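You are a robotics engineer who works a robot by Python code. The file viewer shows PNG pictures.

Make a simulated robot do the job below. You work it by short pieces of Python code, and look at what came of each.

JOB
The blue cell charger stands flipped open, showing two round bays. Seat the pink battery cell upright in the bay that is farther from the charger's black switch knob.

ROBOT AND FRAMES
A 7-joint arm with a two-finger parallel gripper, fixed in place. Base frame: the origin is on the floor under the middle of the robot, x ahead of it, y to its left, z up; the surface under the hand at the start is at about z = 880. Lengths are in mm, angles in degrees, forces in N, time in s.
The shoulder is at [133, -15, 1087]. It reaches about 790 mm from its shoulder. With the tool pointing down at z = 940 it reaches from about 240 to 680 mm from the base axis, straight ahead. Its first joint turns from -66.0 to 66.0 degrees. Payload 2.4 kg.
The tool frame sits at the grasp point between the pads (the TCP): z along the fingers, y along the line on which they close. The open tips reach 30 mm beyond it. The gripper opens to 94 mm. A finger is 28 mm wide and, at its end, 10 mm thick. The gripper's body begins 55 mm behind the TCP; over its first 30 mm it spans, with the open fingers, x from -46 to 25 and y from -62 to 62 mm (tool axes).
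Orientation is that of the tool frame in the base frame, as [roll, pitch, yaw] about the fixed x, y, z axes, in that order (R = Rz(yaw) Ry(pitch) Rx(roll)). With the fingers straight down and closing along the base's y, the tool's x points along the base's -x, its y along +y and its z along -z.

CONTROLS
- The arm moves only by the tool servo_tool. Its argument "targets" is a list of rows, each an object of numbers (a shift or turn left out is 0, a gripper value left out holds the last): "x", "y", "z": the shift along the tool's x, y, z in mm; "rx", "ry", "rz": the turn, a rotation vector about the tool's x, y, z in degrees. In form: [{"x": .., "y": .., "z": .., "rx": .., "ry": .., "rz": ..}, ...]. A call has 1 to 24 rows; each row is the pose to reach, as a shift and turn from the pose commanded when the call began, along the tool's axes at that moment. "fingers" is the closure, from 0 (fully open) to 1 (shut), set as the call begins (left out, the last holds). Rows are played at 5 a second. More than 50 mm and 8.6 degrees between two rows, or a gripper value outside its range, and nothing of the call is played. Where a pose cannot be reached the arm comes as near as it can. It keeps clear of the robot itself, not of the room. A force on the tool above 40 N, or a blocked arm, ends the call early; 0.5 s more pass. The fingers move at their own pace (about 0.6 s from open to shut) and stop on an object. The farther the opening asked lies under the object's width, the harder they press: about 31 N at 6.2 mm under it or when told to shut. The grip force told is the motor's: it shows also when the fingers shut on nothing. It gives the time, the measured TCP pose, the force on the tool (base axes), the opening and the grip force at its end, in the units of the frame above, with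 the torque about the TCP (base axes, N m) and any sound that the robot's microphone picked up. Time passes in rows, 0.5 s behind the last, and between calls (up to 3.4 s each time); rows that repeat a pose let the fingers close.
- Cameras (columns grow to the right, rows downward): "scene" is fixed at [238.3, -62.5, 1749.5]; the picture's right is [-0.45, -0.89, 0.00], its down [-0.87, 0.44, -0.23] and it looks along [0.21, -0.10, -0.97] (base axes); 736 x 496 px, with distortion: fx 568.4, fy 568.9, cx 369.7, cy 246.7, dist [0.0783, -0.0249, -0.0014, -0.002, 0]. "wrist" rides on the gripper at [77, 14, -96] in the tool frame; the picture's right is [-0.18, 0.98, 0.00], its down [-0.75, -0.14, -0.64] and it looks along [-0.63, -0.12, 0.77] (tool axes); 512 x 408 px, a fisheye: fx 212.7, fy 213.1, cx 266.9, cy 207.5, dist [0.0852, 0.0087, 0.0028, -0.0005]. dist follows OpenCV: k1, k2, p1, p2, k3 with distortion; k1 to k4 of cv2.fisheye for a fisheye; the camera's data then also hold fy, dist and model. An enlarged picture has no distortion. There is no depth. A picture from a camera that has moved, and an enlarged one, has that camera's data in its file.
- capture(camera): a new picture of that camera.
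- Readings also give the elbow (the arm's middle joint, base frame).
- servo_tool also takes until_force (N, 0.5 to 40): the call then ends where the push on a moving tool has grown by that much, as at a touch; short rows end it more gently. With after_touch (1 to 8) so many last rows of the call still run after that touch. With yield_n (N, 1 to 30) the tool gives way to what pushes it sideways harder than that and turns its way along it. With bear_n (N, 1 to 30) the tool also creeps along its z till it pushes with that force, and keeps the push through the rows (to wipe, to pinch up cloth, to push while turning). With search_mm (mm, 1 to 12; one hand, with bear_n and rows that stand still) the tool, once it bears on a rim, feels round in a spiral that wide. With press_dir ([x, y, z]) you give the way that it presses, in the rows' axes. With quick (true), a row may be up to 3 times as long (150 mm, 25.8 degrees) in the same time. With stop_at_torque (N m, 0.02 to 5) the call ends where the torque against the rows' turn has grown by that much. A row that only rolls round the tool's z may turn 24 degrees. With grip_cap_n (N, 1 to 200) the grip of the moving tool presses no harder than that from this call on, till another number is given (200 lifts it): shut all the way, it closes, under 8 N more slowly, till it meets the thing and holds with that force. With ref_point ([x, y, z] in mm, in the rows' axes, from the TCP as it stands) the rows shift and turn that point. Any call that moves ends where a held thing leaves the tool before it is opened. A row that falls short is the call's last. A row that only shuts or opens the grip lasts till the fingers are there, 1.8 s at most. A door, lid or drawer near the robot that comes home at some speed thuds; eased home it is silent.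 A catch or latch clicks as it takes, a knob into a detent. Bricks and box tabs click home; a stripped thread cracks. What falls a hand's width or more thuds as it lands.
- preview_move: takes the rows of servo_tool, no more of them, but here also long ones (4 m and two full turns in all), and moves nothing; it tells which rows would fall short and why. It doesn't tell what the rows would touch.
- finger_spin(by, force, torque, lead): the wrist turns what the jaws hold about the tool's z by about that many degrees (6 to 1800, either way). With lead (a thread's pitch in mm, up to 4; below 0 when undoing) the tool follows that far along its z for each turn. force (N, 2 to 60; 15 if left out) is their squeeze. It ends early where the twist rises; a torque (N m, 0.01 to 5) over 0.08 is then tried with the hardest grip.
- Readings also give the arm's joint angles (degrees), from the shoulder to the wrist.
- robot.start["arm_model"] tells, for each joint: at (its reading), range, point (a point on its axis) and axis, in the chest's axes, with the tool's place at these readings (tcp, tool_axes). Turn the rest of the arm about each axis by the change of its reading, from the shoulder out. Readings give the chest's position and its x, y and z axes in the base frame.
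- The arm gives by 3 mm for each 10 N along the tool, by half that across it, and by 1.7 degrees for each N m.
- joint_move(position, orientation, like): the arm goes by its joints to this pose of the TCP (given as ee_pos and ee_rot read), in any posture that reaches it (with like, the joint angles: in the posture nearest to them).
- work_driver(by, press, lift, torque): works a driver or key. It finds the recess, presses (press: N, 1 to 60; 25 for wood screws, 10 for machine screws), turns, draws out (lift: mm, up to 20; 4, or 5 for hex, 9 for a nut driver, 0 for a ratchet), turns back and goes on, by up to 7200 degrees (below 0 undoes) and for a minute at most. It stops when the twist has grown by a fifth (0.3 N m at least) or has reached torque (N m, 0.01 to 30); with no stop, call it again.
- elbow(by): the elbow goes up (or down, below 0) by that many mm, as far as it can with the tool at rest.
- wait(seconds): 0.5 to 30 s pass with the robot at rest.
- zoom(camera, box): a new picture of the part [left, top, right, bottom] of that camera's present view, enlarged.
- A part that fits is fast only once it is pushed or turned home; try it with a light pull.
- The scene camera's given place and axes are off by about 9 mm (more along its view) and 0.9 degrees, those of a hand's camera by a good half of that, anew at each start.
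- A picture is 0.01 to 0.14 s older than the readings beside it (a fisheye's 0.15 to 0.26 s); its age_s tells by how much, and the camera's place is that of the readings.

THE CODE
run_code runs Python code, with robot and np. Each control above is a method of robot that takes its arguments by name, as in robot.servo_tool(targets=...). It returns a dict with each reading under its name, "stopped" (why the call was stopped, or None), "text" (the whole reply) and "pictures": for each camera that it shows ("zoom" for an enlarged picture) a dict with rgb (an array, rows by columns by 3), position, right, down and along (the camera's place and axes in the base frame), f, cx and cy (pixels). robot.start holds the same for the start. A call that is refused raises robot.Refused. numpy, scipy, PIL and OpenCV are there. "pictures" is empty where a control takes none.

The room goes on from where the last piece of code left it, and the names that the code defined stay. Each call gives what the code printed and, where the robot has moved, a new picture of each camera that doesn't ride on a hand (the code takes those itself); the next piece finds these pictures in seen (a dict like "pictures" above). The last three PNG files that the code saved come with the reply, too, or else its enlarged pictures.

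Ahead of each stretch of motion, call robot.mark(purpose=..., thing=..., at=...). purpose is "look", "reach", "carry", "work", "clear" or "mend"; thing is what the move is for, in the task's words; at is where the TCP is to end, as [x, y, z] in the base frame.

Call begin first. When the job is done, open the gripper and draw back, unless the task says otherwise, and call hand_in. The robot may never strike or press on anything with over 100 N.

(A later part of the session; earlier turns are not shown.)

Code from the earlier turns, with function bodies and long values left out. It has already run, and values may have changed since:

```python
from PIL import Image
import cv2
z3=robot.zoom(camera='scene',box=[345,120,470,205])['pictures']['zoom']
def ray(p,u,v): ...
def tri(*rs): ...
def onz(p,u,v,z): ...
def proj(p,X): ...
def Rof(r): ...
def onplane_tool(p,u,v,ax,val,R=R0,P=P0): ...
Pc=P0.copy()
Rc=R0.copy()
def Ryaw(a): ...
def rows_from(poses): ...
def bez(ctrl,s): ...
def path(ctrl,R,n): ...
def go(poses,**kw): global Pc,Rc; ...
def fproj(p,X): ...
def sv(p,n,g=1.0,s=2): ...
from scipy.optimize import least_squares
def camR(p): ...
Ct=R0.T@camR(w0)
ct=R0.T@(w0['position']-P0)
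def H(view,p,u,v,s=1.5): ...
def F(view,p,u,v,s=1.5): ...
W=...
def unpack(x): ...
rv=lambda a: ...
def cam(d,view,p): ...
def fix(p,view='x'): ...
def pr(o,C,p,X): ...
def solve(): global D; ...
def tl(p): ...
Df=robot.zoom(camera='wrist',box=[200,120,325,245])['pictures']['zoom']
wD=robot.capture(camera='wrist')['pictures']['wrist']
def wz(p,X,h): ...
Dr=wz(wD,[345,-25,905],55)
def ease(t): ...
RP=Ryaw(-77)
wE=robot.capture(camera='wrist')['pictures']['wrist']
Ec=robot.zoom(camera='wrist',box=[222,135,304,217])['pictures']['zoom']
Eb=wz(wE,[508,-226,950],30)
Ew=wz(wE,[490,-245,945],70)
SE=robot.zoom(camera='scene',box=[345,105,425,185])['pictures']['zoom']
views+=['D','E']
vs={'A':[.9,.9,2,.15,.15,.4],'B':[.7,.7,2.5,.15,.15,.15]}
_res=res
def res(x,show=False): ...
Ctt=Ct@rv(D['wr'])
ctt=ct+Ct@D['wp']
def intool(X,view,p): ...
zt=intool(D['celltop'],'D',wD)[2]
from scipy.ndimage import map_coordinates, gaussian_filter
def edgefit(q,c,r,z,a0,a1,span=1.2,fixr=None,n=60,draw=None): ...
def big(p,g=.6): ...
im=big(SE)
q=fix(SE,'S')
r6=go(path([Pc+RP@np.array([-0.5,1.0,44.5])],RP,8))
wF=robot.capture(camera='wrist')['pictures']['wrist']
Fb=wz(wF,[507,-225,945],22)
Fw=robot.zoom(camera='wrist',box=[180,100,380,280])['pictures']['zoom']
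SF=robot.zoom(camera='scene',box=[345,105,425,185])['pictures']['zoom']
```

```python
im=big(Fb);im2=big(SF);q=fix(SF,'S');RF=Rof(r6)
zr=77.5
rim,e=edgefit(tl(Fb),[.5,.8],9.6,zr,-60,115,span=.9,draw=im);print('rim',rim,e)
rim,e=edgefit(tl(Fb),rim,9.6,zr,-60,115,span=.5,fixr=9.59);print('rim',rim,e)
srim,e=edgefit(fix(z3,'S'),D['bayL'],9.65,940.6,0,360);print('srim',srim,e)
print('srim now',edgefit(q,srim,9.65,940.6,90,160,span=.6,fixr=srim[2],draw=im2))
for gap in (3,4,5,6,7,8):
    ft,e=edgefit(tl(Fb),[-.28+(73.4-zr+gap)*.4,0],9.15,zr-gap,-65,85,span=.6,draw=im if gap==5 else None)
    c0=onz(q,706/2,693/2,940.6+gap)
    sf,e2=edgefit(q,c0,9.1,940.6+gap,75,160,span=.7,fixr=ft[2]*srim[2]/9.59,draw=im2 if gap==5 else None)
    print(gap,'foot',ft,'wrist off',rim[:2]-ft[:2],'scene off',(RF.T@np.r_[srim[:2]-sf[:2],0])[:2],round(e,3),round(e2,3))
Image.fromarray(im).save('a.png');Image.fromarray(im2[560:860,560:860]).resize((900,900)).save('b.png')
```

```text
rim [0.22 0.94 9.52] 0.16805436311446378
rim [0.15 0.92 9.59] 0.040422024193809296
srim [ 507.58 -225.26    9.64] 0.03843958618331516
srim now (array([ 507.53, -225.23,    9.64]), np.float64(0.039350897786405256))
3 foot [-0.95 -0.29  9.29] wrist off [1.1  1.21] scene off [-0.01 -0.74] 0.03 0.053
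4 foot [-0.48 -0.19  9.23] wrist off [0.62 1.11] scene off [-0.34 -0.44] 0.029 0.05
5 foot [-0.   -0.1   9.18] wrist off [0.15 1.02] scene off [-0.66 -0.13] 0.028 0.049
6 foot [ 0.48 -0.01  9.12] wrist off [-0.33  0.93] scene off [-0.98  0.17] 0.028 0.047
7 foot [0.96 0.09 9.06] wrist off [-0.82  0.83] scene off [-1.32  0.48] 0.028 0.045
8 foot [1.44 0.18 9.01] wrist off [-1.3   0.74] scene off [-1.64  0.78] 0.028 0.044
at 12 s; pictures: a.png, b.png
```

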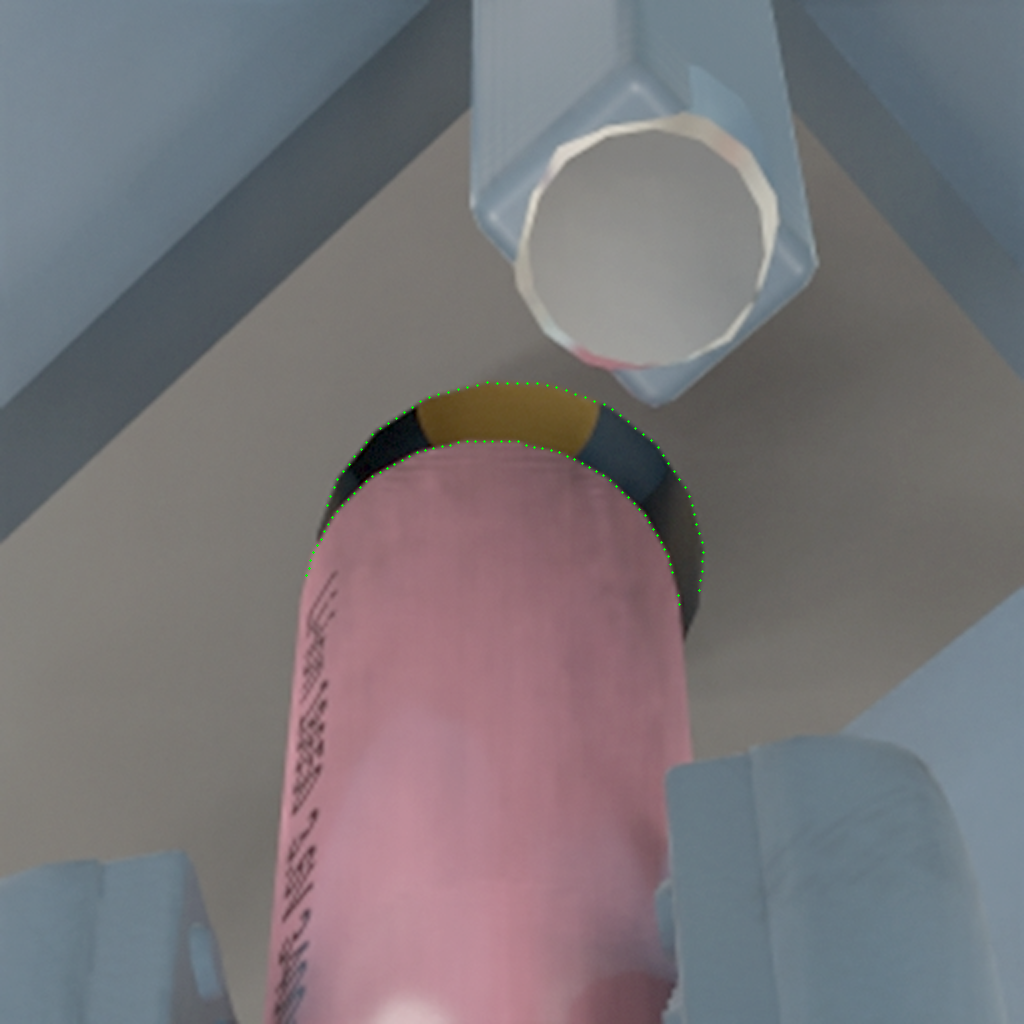

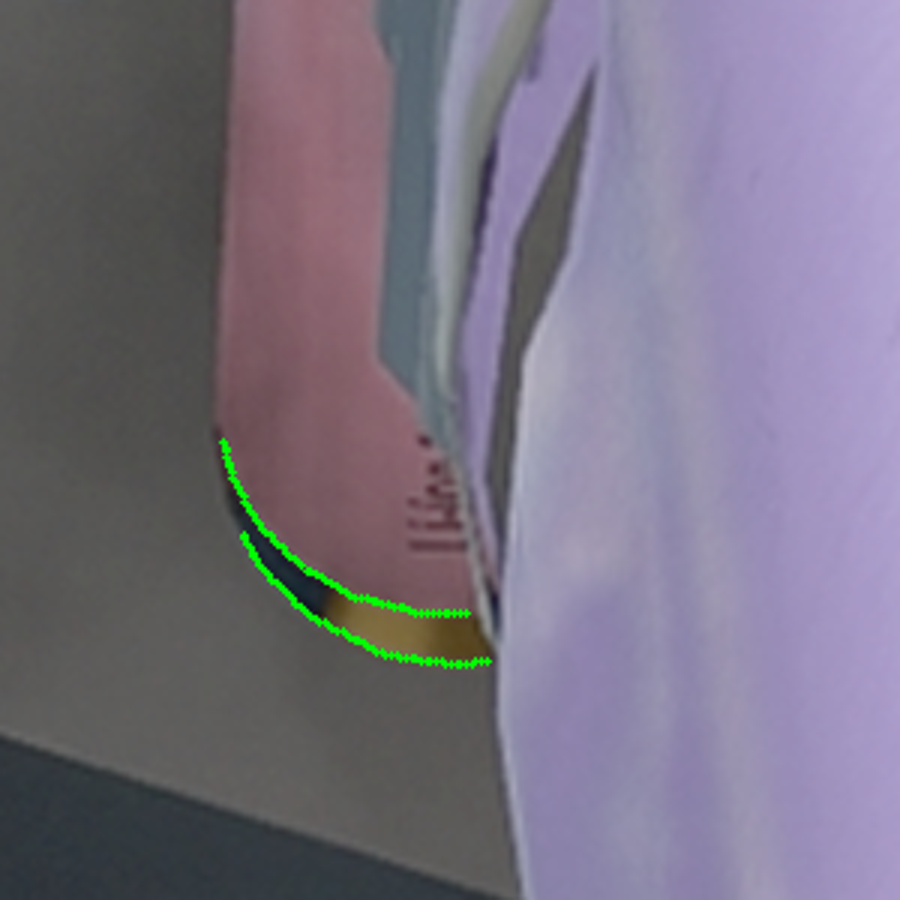

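```python
Fb2=wz(wF,[507,-225,945],22);SF2=robot.zoom(camera='scene',box=[365,140,400,175])['pictures']['zoom']
def offs(Fb,SF,zr,gaps):
    im=big(Fb);im2=big(SF);q=fix(SF,'S')
    rim,e=edgefit(tl(Fb),[.2,.8],9.6,zr,-60,115,span=.8)
    rim,e=edgefit(tl(Fb),rim,9.6,zr,-60,115,span=.4,draw=im);print('rim free',rim,e)
    rim,e=edgefit(tl(Fb),rim,9.6,zr,-60,115,span=.4,fixr=9.59);print('rim',rim,e)
    sr,e=edgefit(q,srim,9.65,940.6,90,160,span=.5,fixr=srim[2],draw=im2);print('srim now',sr,e)
    for gap in gaps:
        ft,e=edgefit(tl(Fb),[-.4+(73.4-zr+gap)*.47,0],9.15,zr-gap,-65,85,span=.6,draw=im if gap==6 else None)
        c0=onz(fix(SF_,'S'),706/2,693/2,940.6+gap)
        sf,e2=edgefit(q,c0,9.1,940.6+gap,70,160,span=.7,fixr=ft[2]*srim[2]/9.59,draw=im2 if gap==6 else None)
        print(gap,'foot',ft,'wrist off',rim[:2]-ft[:2],'scene off',(RF.T@np.r_[sr[:2]-sf[:2],0])[:2],round(e,3),round(e2,3))
    Image.fromarray(im2).save('b.png')
SF_=SF
offs(Fb2,SF2,77.5,(4,5,6,7,8))
a=onz(fix(SE,'S'),593/2,405/2,1034);b=onz(fix(SF,'S'),583/2,558/2,1034-44.5);print('finger moved',RF.T@(b-a))
for z in(69.8,71.8,73.8):
    p1,_=edgefit(tl(Eb),onz(tl(Eb),547/2,234/2,z),4.8,z,0,360,span=.6);p2,_=edgefit(tl(Fb2),onz(tl(Fb2),646/2,240/2,z-44.5),4.8,z-44.5,0,360,span=.6);print(z,p1,p2,p2-p1)
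```

```text
rim free [0.17 0.93 9.56] 0.0390603928570158
rim [0.15 0.92 9.59] 0.0399210266840274
srim now [ 507.5  -225.32    9.64] 0.03408114042881101
4 foot [-0.48 -0.2   9.23] wrist off [0.63 1.11] scene off [-0.26 -0.48] 0.029 0.032
5 foot [-0.01 -0.1   9.18] wrist off [0.15 1.02] scene off [-0.58 -0.18] 0.03 0.029
6 foot [ 0.47 -0.01  9.12] wrist off [-0.33  0.93] scene off [-0.91  0.12] 0.03 0.027
7 foot [0.95 0.08 9.07] wrist off [-0.81  0.83] scene off [-1.24  0.42] 0.03 0.025
8 foot [1.42 0.18 9.02] wrist off [-1.28  0.74] scene off [-1.56  0.72] 0.029 0.024
finger moved [-0.32  1.37 44.5 ]
69.8 [33.91 12.47  4.36] [34.78 11.92  4.39] [ 0.87 -0.55  0.02]
71.8 [33.32 12.42  4.4 ] [34.04 11.86  4.45] [ 0.72 -0.56  0.05]
73.8 [32.75 12.38  4.45] [33.16 11.85  4.44] [ 0.4  -0.53 -0.01]
at 12 s; pictures: b.png
```

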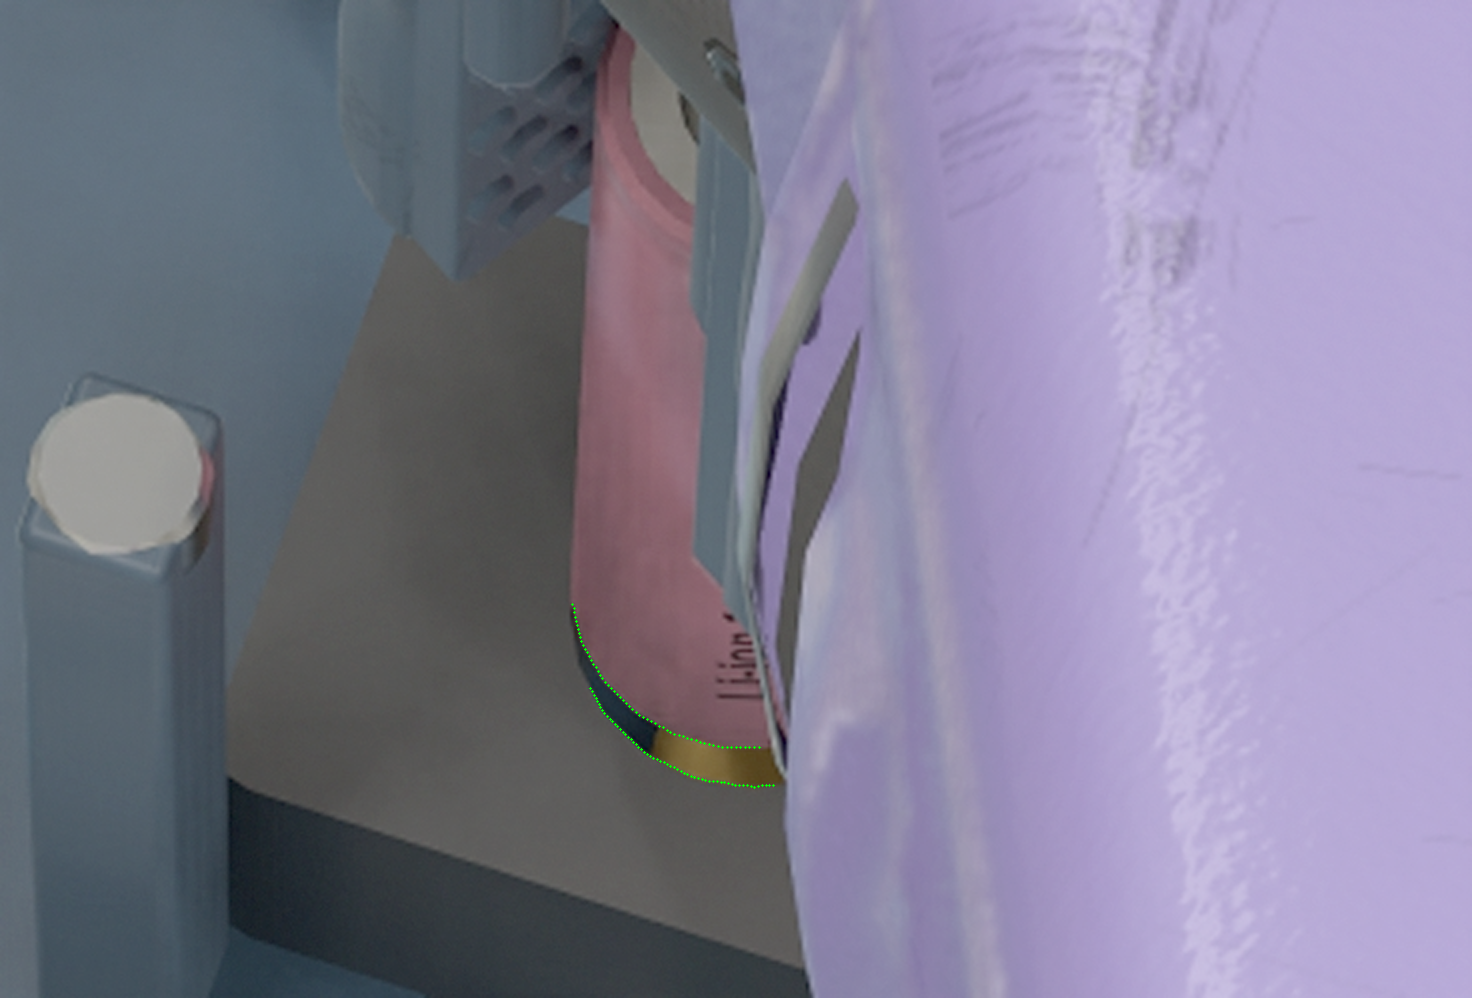

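```python
r7=robot.wait(seconds=0.5);print(r7['text'])
Fb3=wz(wF,[507,-225,945],22);SF3=robot.zoom(camera='scene',box=[365,140,400,175])['pictures']['zoom']
offs(Fb3,SF3,77.3,(4,5,6,7,8))
```

```text
time_s: 12.8
ee_pos: [508.4, -226.6, 1019.8]
ee_rot: [-179.9, -0.1, 103.3]
force: [-0.8, 1.2, -1.3]
mean force: [0.29, 0.06, -0.58]
moment: [0.01, 0.03, -0.03]
width: 16.9
finger_force: 31.0
joint angles: [32.0, -10.7, 34.4, 89.2, 0.0, 56.5, 55.3]
elbow: [285.7, -139.9, 1346.2]
chest position: [0.6, -1.1, 1119.4]
chest axes: [[1.0, 0.0, 0.0], [0.0, 1.0, 0.0], [0.0, 0.0, 1.0]]
rim free [0.72 0.81 9.21] 0.256907086112598
rim [0.68 0.93 9.59] 0.2723871562575739
srim now [ 507.51 -225.32    9.64] 0.06742109510003745
4 foot [-0.39 -0.19  9.23] wrist off [1.07 1.13] scene off [-0.45 -0.96] 0.026 0.029
5 foot [ 0.09 -0.1   9.17] wrist off [0.6  1.03] scene off [-0.77 -0.66] 0.027 0.029
6 foot [ 0.56 -0.01  9.12] wrist off [0.12 0.94] scene off [-1.09 -0.36] 0.027 0.029
7 foot [1.04 0.08 9.06] wrist off [-0.36  0.85] scene off [-1.42 -0.05] 0.026 0.031
8 foot [1.52 0.18 9.01] wrist off [-0.84  0.76] scene off [-1.74  0.25] 0.027 0.032
at 13 s; pictures: scene, b.png
```

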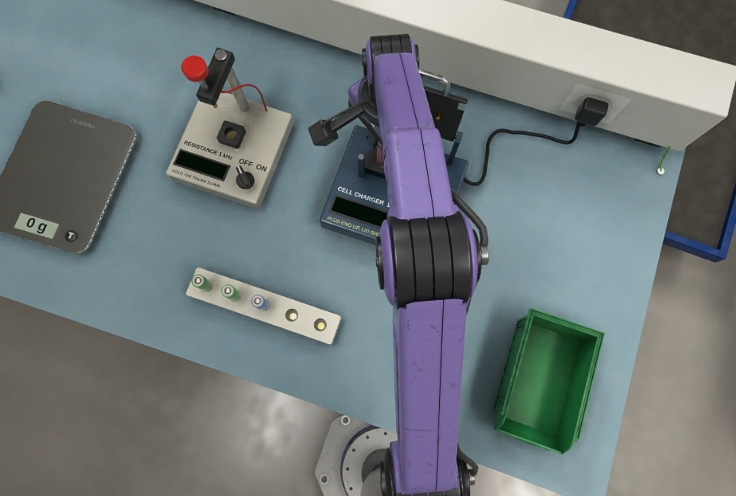

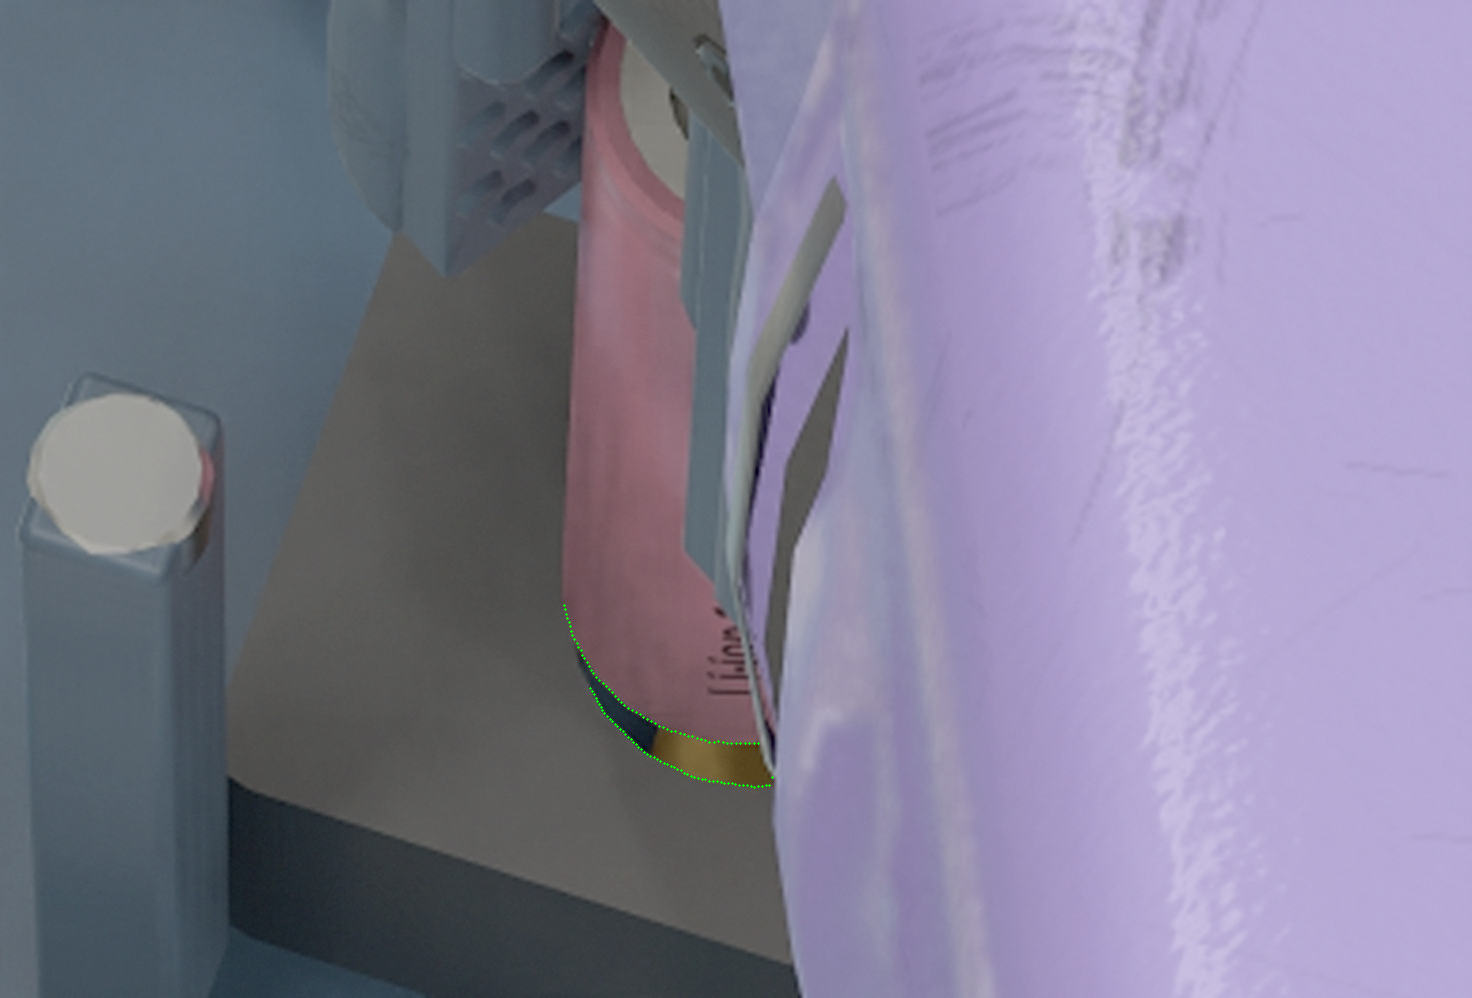

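```python
im=big(Fb3)
for c in ([-.5,0],[0,-.3],[-.8,-.3]):
    rim,e=edgefit(tl(Fb3),c,9.6,77.3,-60,100,span=.7);print(rim,e)
rim,e=edgefit(tl(Fb3),rim,9.6,77.3,-60,100,span=.4,fixr=9.59,draw=im);print(rim,e)
Image.fromarray(im).save('a.png')
```

```text
[-0.38 -0.    9.51] 0.1780988106171566
[-0.31 -0.02  9.45] 0.22720775278592015
[-0.07 -0.06  9.24] 0.20293246279358013
[-0.47 -0.03  9.59] 0.09129395452986051
at 13 s; pictures: a.png
```

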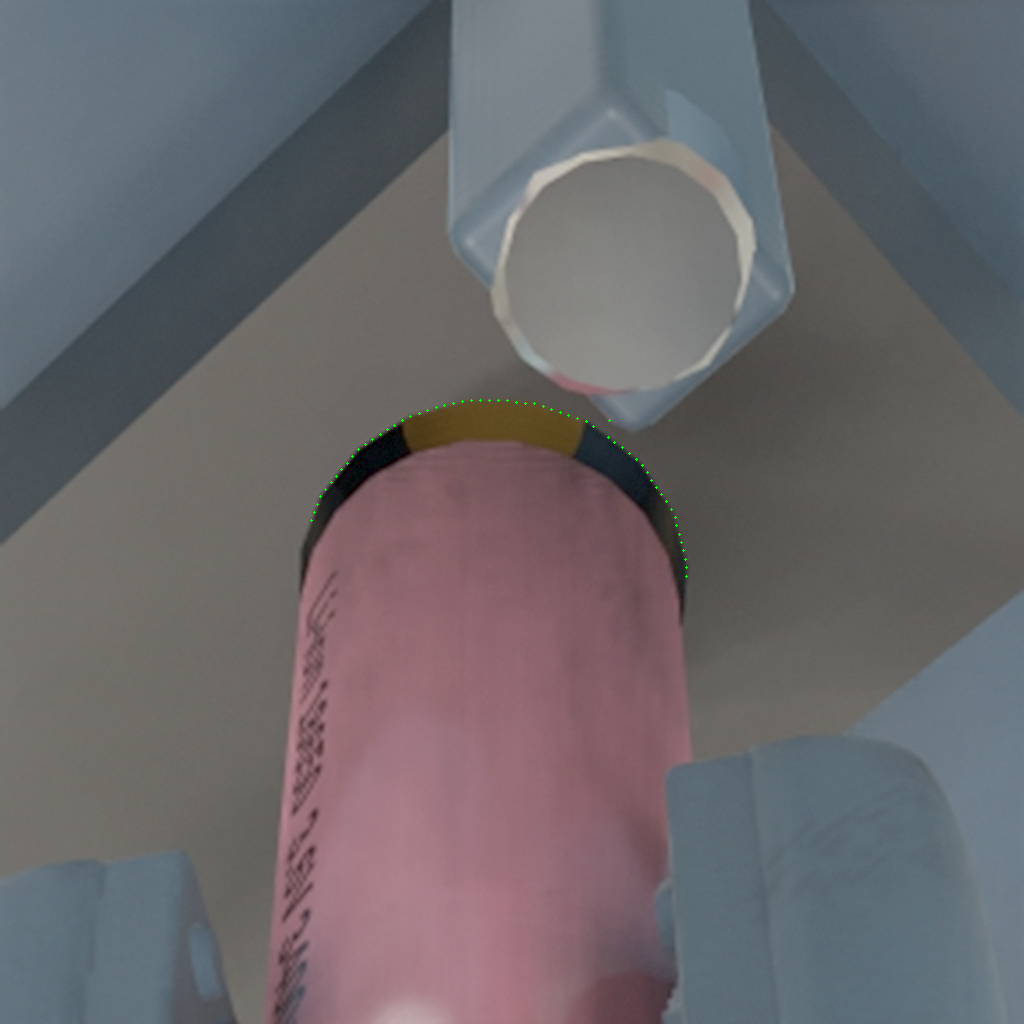

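```python
PcF=Pc.copy()
zs=[1.3,2.7,3.9,4.9,5.7,6.5,7.3,8.3,10,12,14.5,17,19.5,22,24,25.5,26.7,27.7,28.5,29.3,30.1,30.9,31.7]
ps=[(PcF+RP@np.array([-0.8 if i==0 else -1.3,0.05,z]),RP) for i,z in enumerate(zs)]
robot.mark(purpose='carry',thing='pink battery cell',at=[508.7,-227.9,991])
r8=go(ps,until_force=5)
Gb=wz(wF,[507,-225,945],30);SG=robot.zoom(camera='scene',box=[345,105,425,185])['pictures']['zoom']
Gw=robot.zoom(camera='wrist',box=[180,100,380,280])['pictures']['zoom']
sv(Gb,'a',.6);sv(Gw,'b',.6);sv(SG,'c',.6)
```

```text
time_s: 17.9
ee_pos: [510.1, -228.0, 991.5]
ee_rot: [-179.9, -0.1, 103.3]
force: [0.0, -0.8, 0.2]
moment: [0.0, 0.01, 0.01]
width: 16.9
finger_force: 31.5
joint angles: [32.0, -10.4, 37.5, 90.5, 0.0, 52.1, 55.1]
elbow: [297.7, -142.8, 1336.0]
joints allow a turn about the tool's z of: [120.0, -230.0]
chest position: [0.6, -1.1, 1119.4]
chest axes: [[1.0, 0.0, 0.0], [0.0, 1.0, 0.0], [0.0, 0.0, 1.0]]
stopped in row 23: the force on the tool changed by as much as was asked; the commanded pose now lies on the row's line, as far along as the tool got
at 18 s; pictures: scene, a.png, b.png, c.png
```

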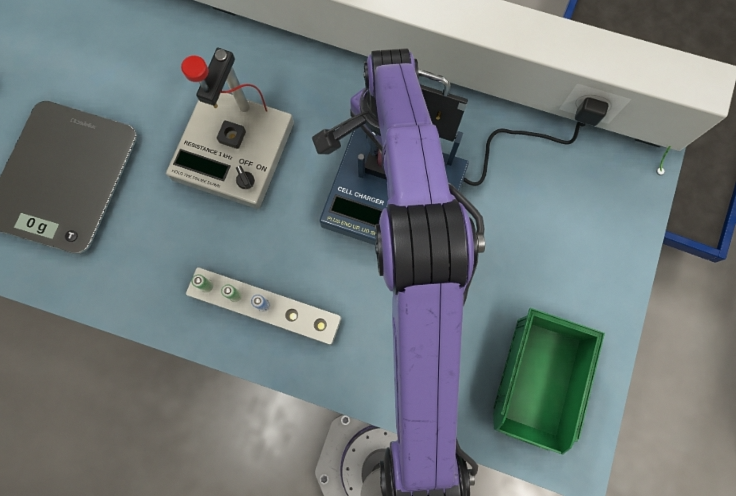

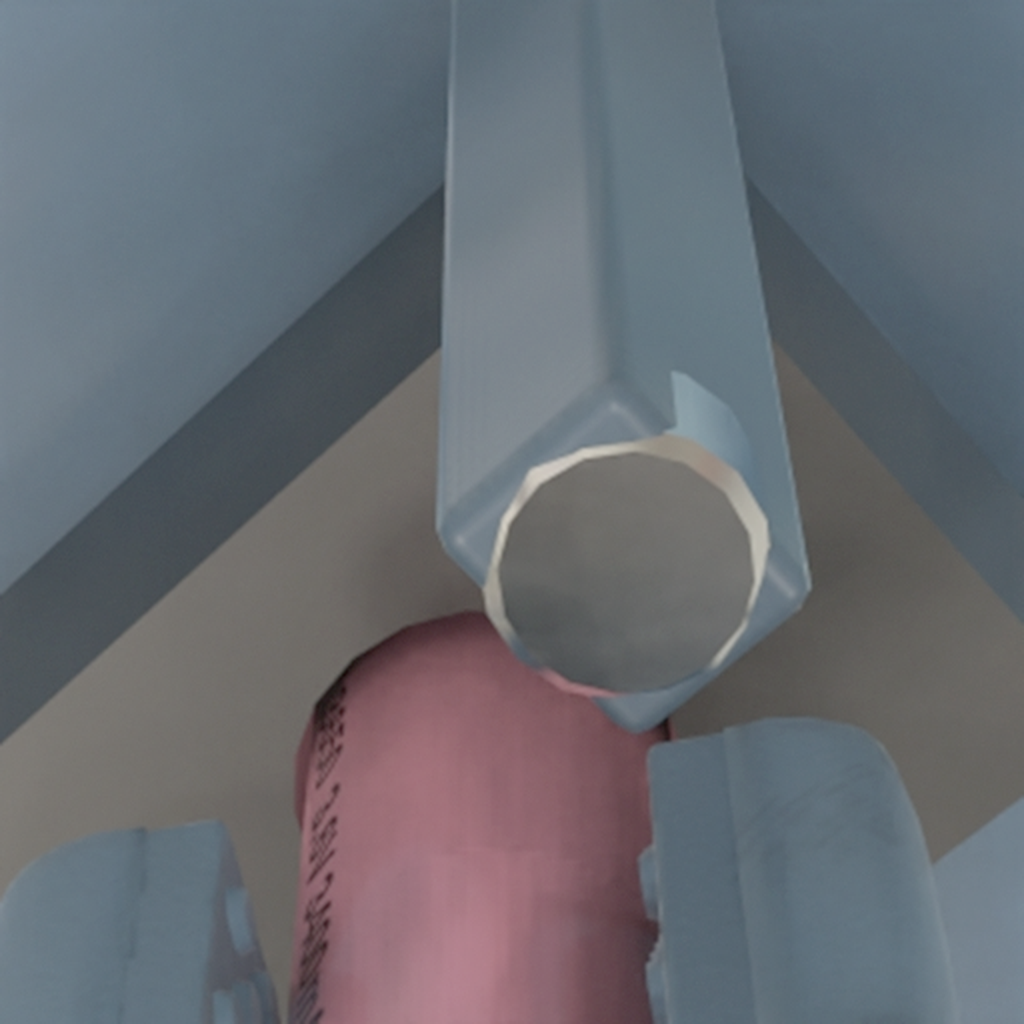

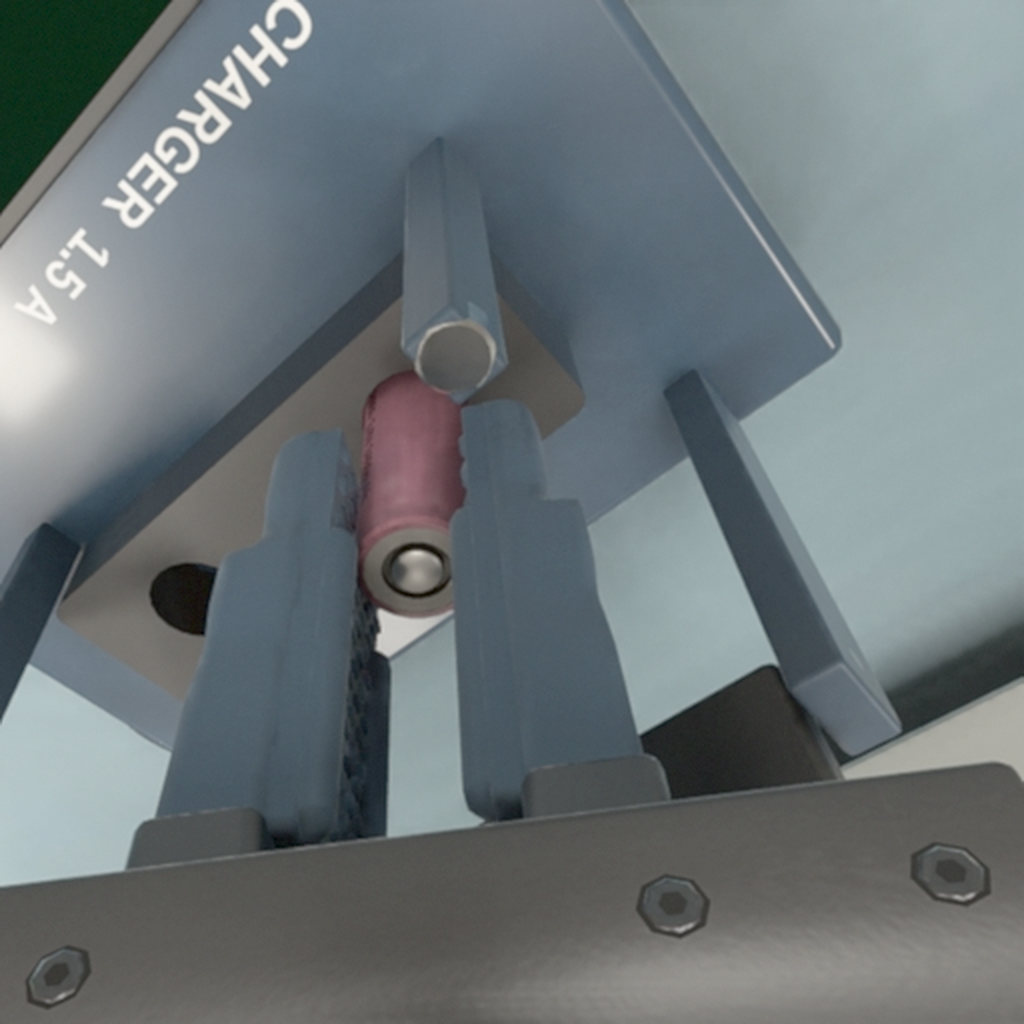

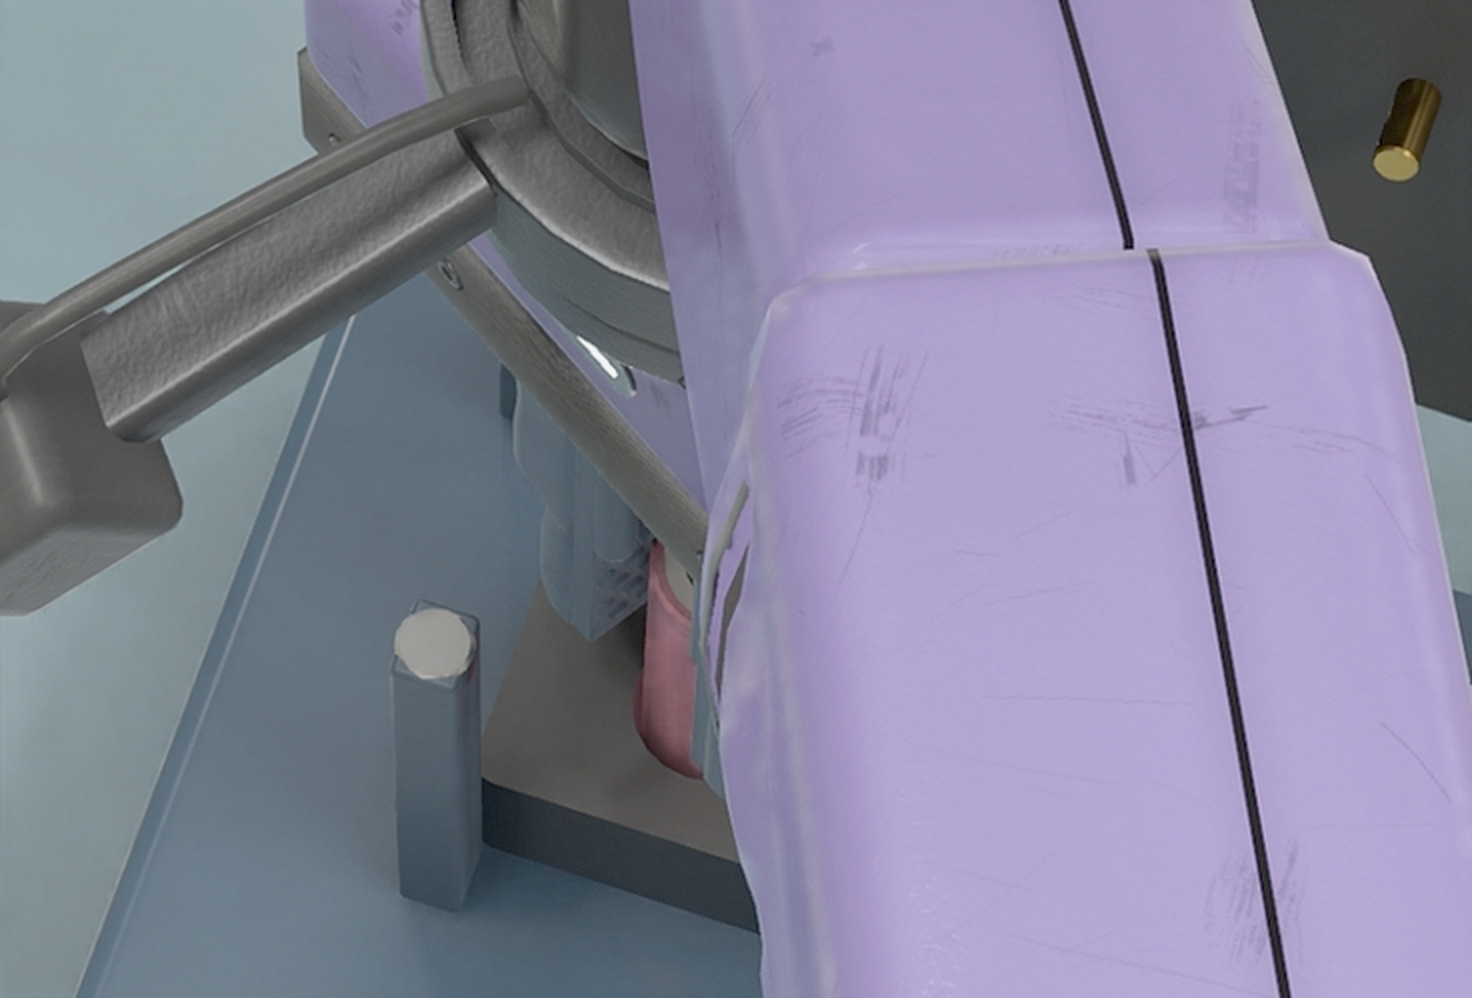

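```python
Pc=PcF+RP@np.array([-1.3,0.05,28.5])
robot.mark(purpose='clear',thing='pink battery cell',at=[470,-130,1130])
r9=go([(Pc,Rc)],fingers=0.66)
if r9['width']>26:
    r10=go(path([[Pc[0],Pc[1],1075],[Pc[0],Pc[1],1125],[470,-130,1130]],RP,13))
    robot.wait(seconds=0.5)
    wH=robot.capture(camera='wrist')['pictures']['wrist']
    SH=robot.zoom(camera='scene',box=[300,50,490,280])['pictures']['zoom'];SH2=robot.zoom(camera='scene',box=[345,120,470,205])['pictures']['zoom']
    Hb=wz(wH,[507,-225,960],35)
    sv(SH,'a');sv(SH2,'b',.8);sv(Hb,'c',.7)
```

```text
time_s: 18.4
ee_pos: [510.1, -228.0, 991.5]
ee_rot: [-179.9, 0.0, 103.3]
force: [0.6, -0.5, -0.4]
mean force: [0.22, -0.14, 0.13]
moment: [0.01, -0.02, 0.0]
width: 31.7
finger_force: 0.0
joint angles: [32.0, -10.4, 37.5, 90.5, 0.0, 52.1, 55.1]
elbow: [297.7, -142.8, 1336.0]
joints allow a turn about the tool's z of: [120.0, -230.0]
chest position: [0.6, -1.1, 1119.4]
chest axes: [[1.0, 0.0, 0.0], [0.0, 1.0, 0.0], [0.0, 0.0, 1.0]]
time_s: 21.5
ee_pos: [471.4, -130.7, 1130.5]
ee_rot: [-179.9, 0.0, 103.3]
force: [-0.1, 0.2, 0.5]
moment: [0.0, 0.03, -0.01]
width: 31.7
finger_force: 0.0
joint angles: [24.5, -12.3, 13.9, 96.1, 0.0, 70.1, 64.5]
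elbow: [215.3, -76.3, 1395.3]
joints allow a turn about the tool's z of: [110.0, -240.0]
chest position: [0.6, -1.1, 1119.4]
chest axes: [[1.0, 0.0, 0.0], [0.0, 1.0, 0.0], [0.0, 0.0, 1.0]]
at 22 s; pictures: scene, a.png, b.png, c.png
```

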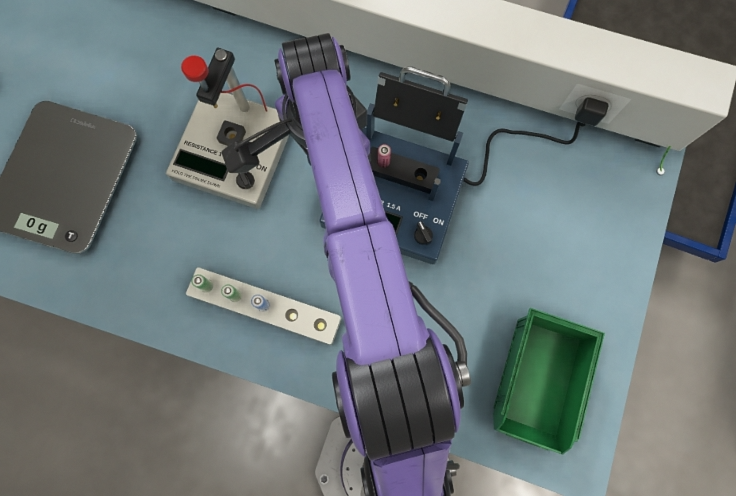

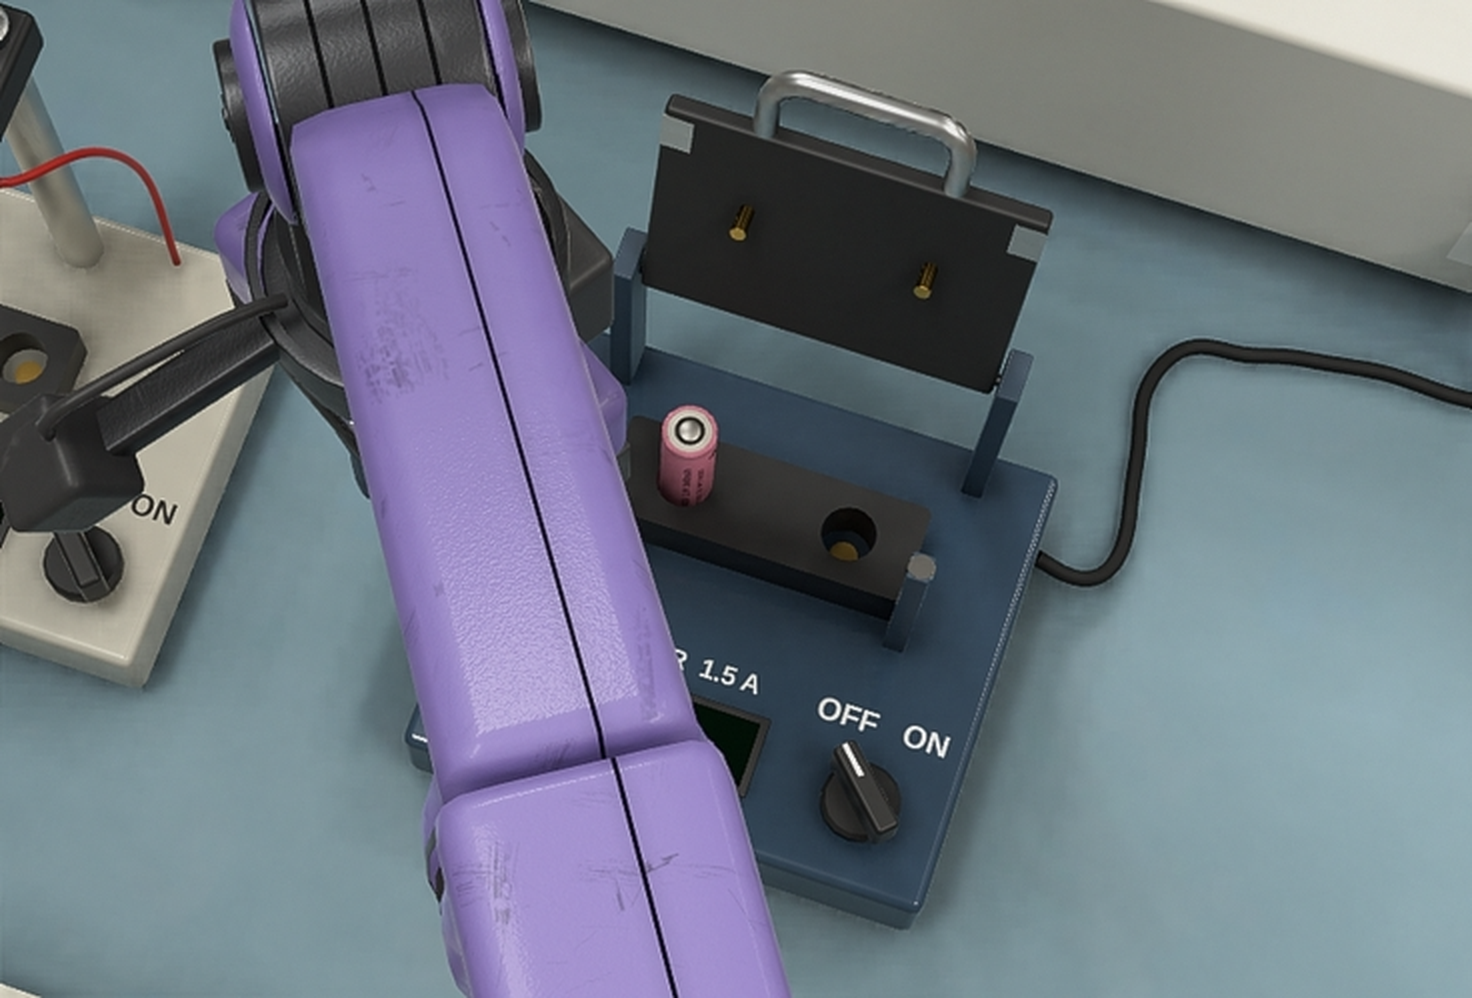

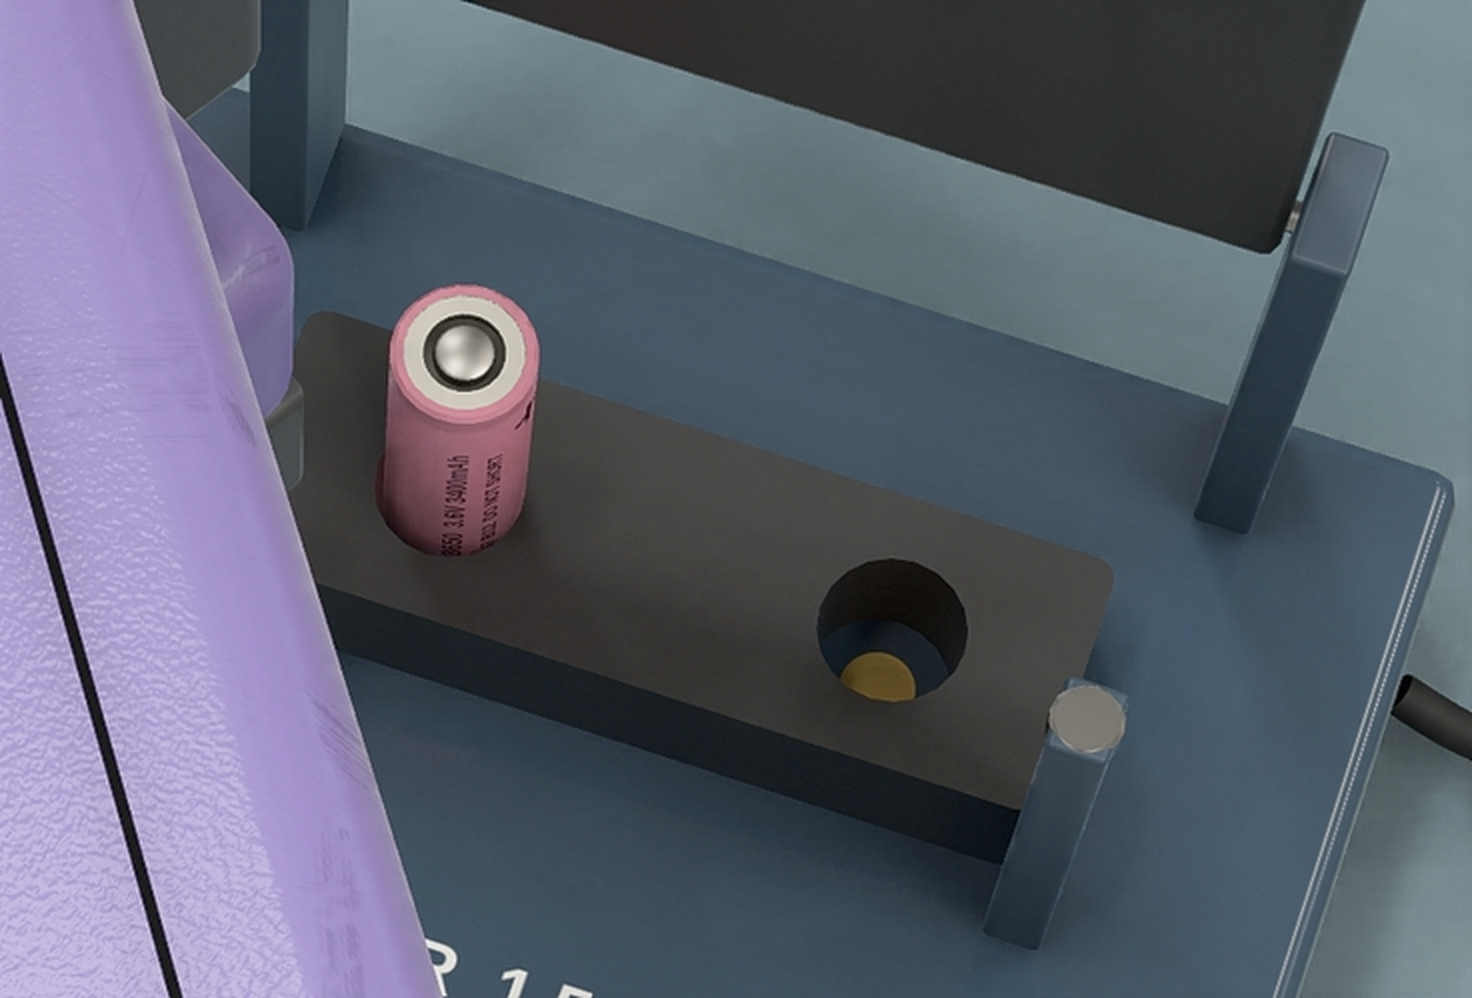

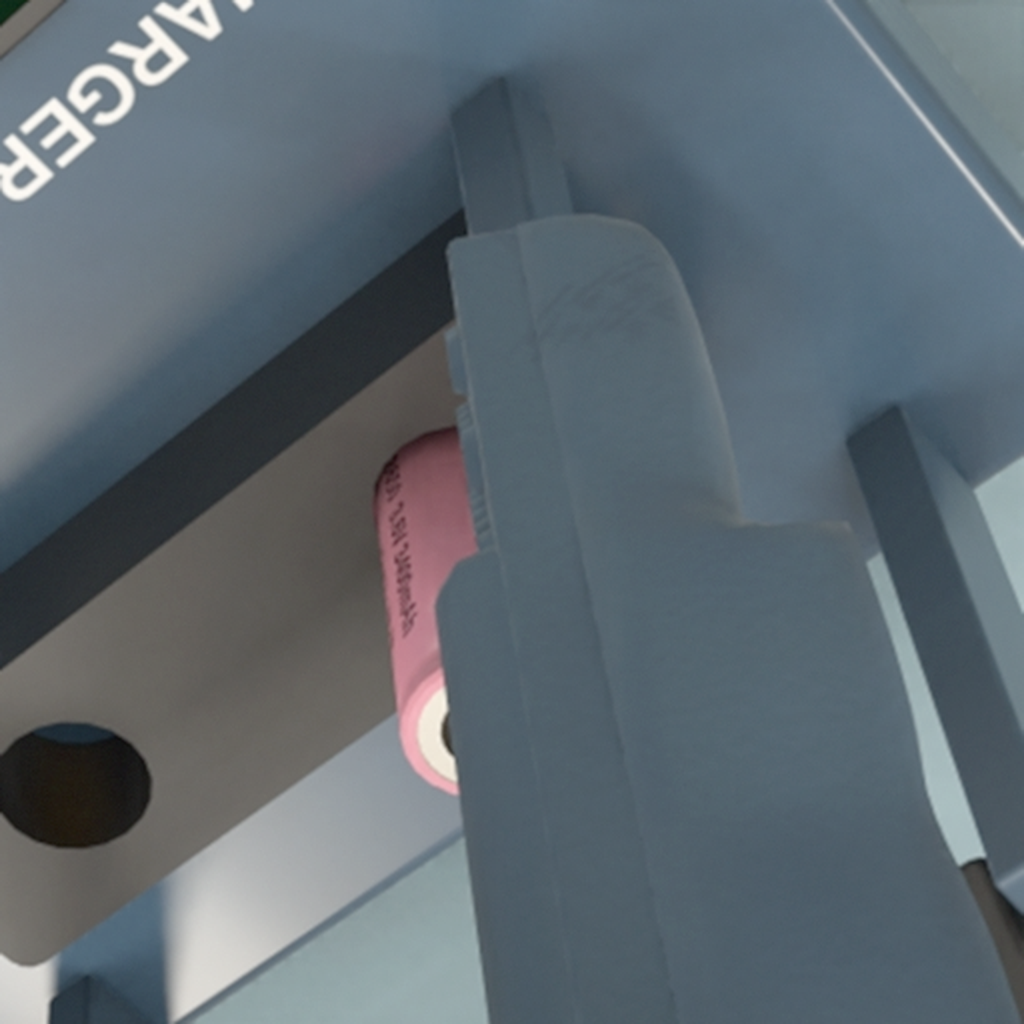

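```python
X,e=tri(ray(fix(SH2,'S'),464/2,352/2),(np.r_[srim[:2],900.],np.array([0,0,1.])))
print(X,e,'stands above rim',X[2]-940.6,'depth in bay',65-(X[2]-940.6))
k=onz(fix(SH,'S'),860/2,802/2,920);print('knob to bays',np.linalg.norm((k-D['bayL'])[:2]),np.linalg.norm((k-D['bayR'])[:2]))
```

```text
[ 507.4  -225.56  984.44] [0.3, 0.3] stands above rim 43.83522664585246 depth in bay 21.164773354147542
knob to bays 125.18885438077666 90.29825037810869
at 22 s; pictures: none, as the robot has not moved
```

Request:
hand_in()

```text
Handed in.
```

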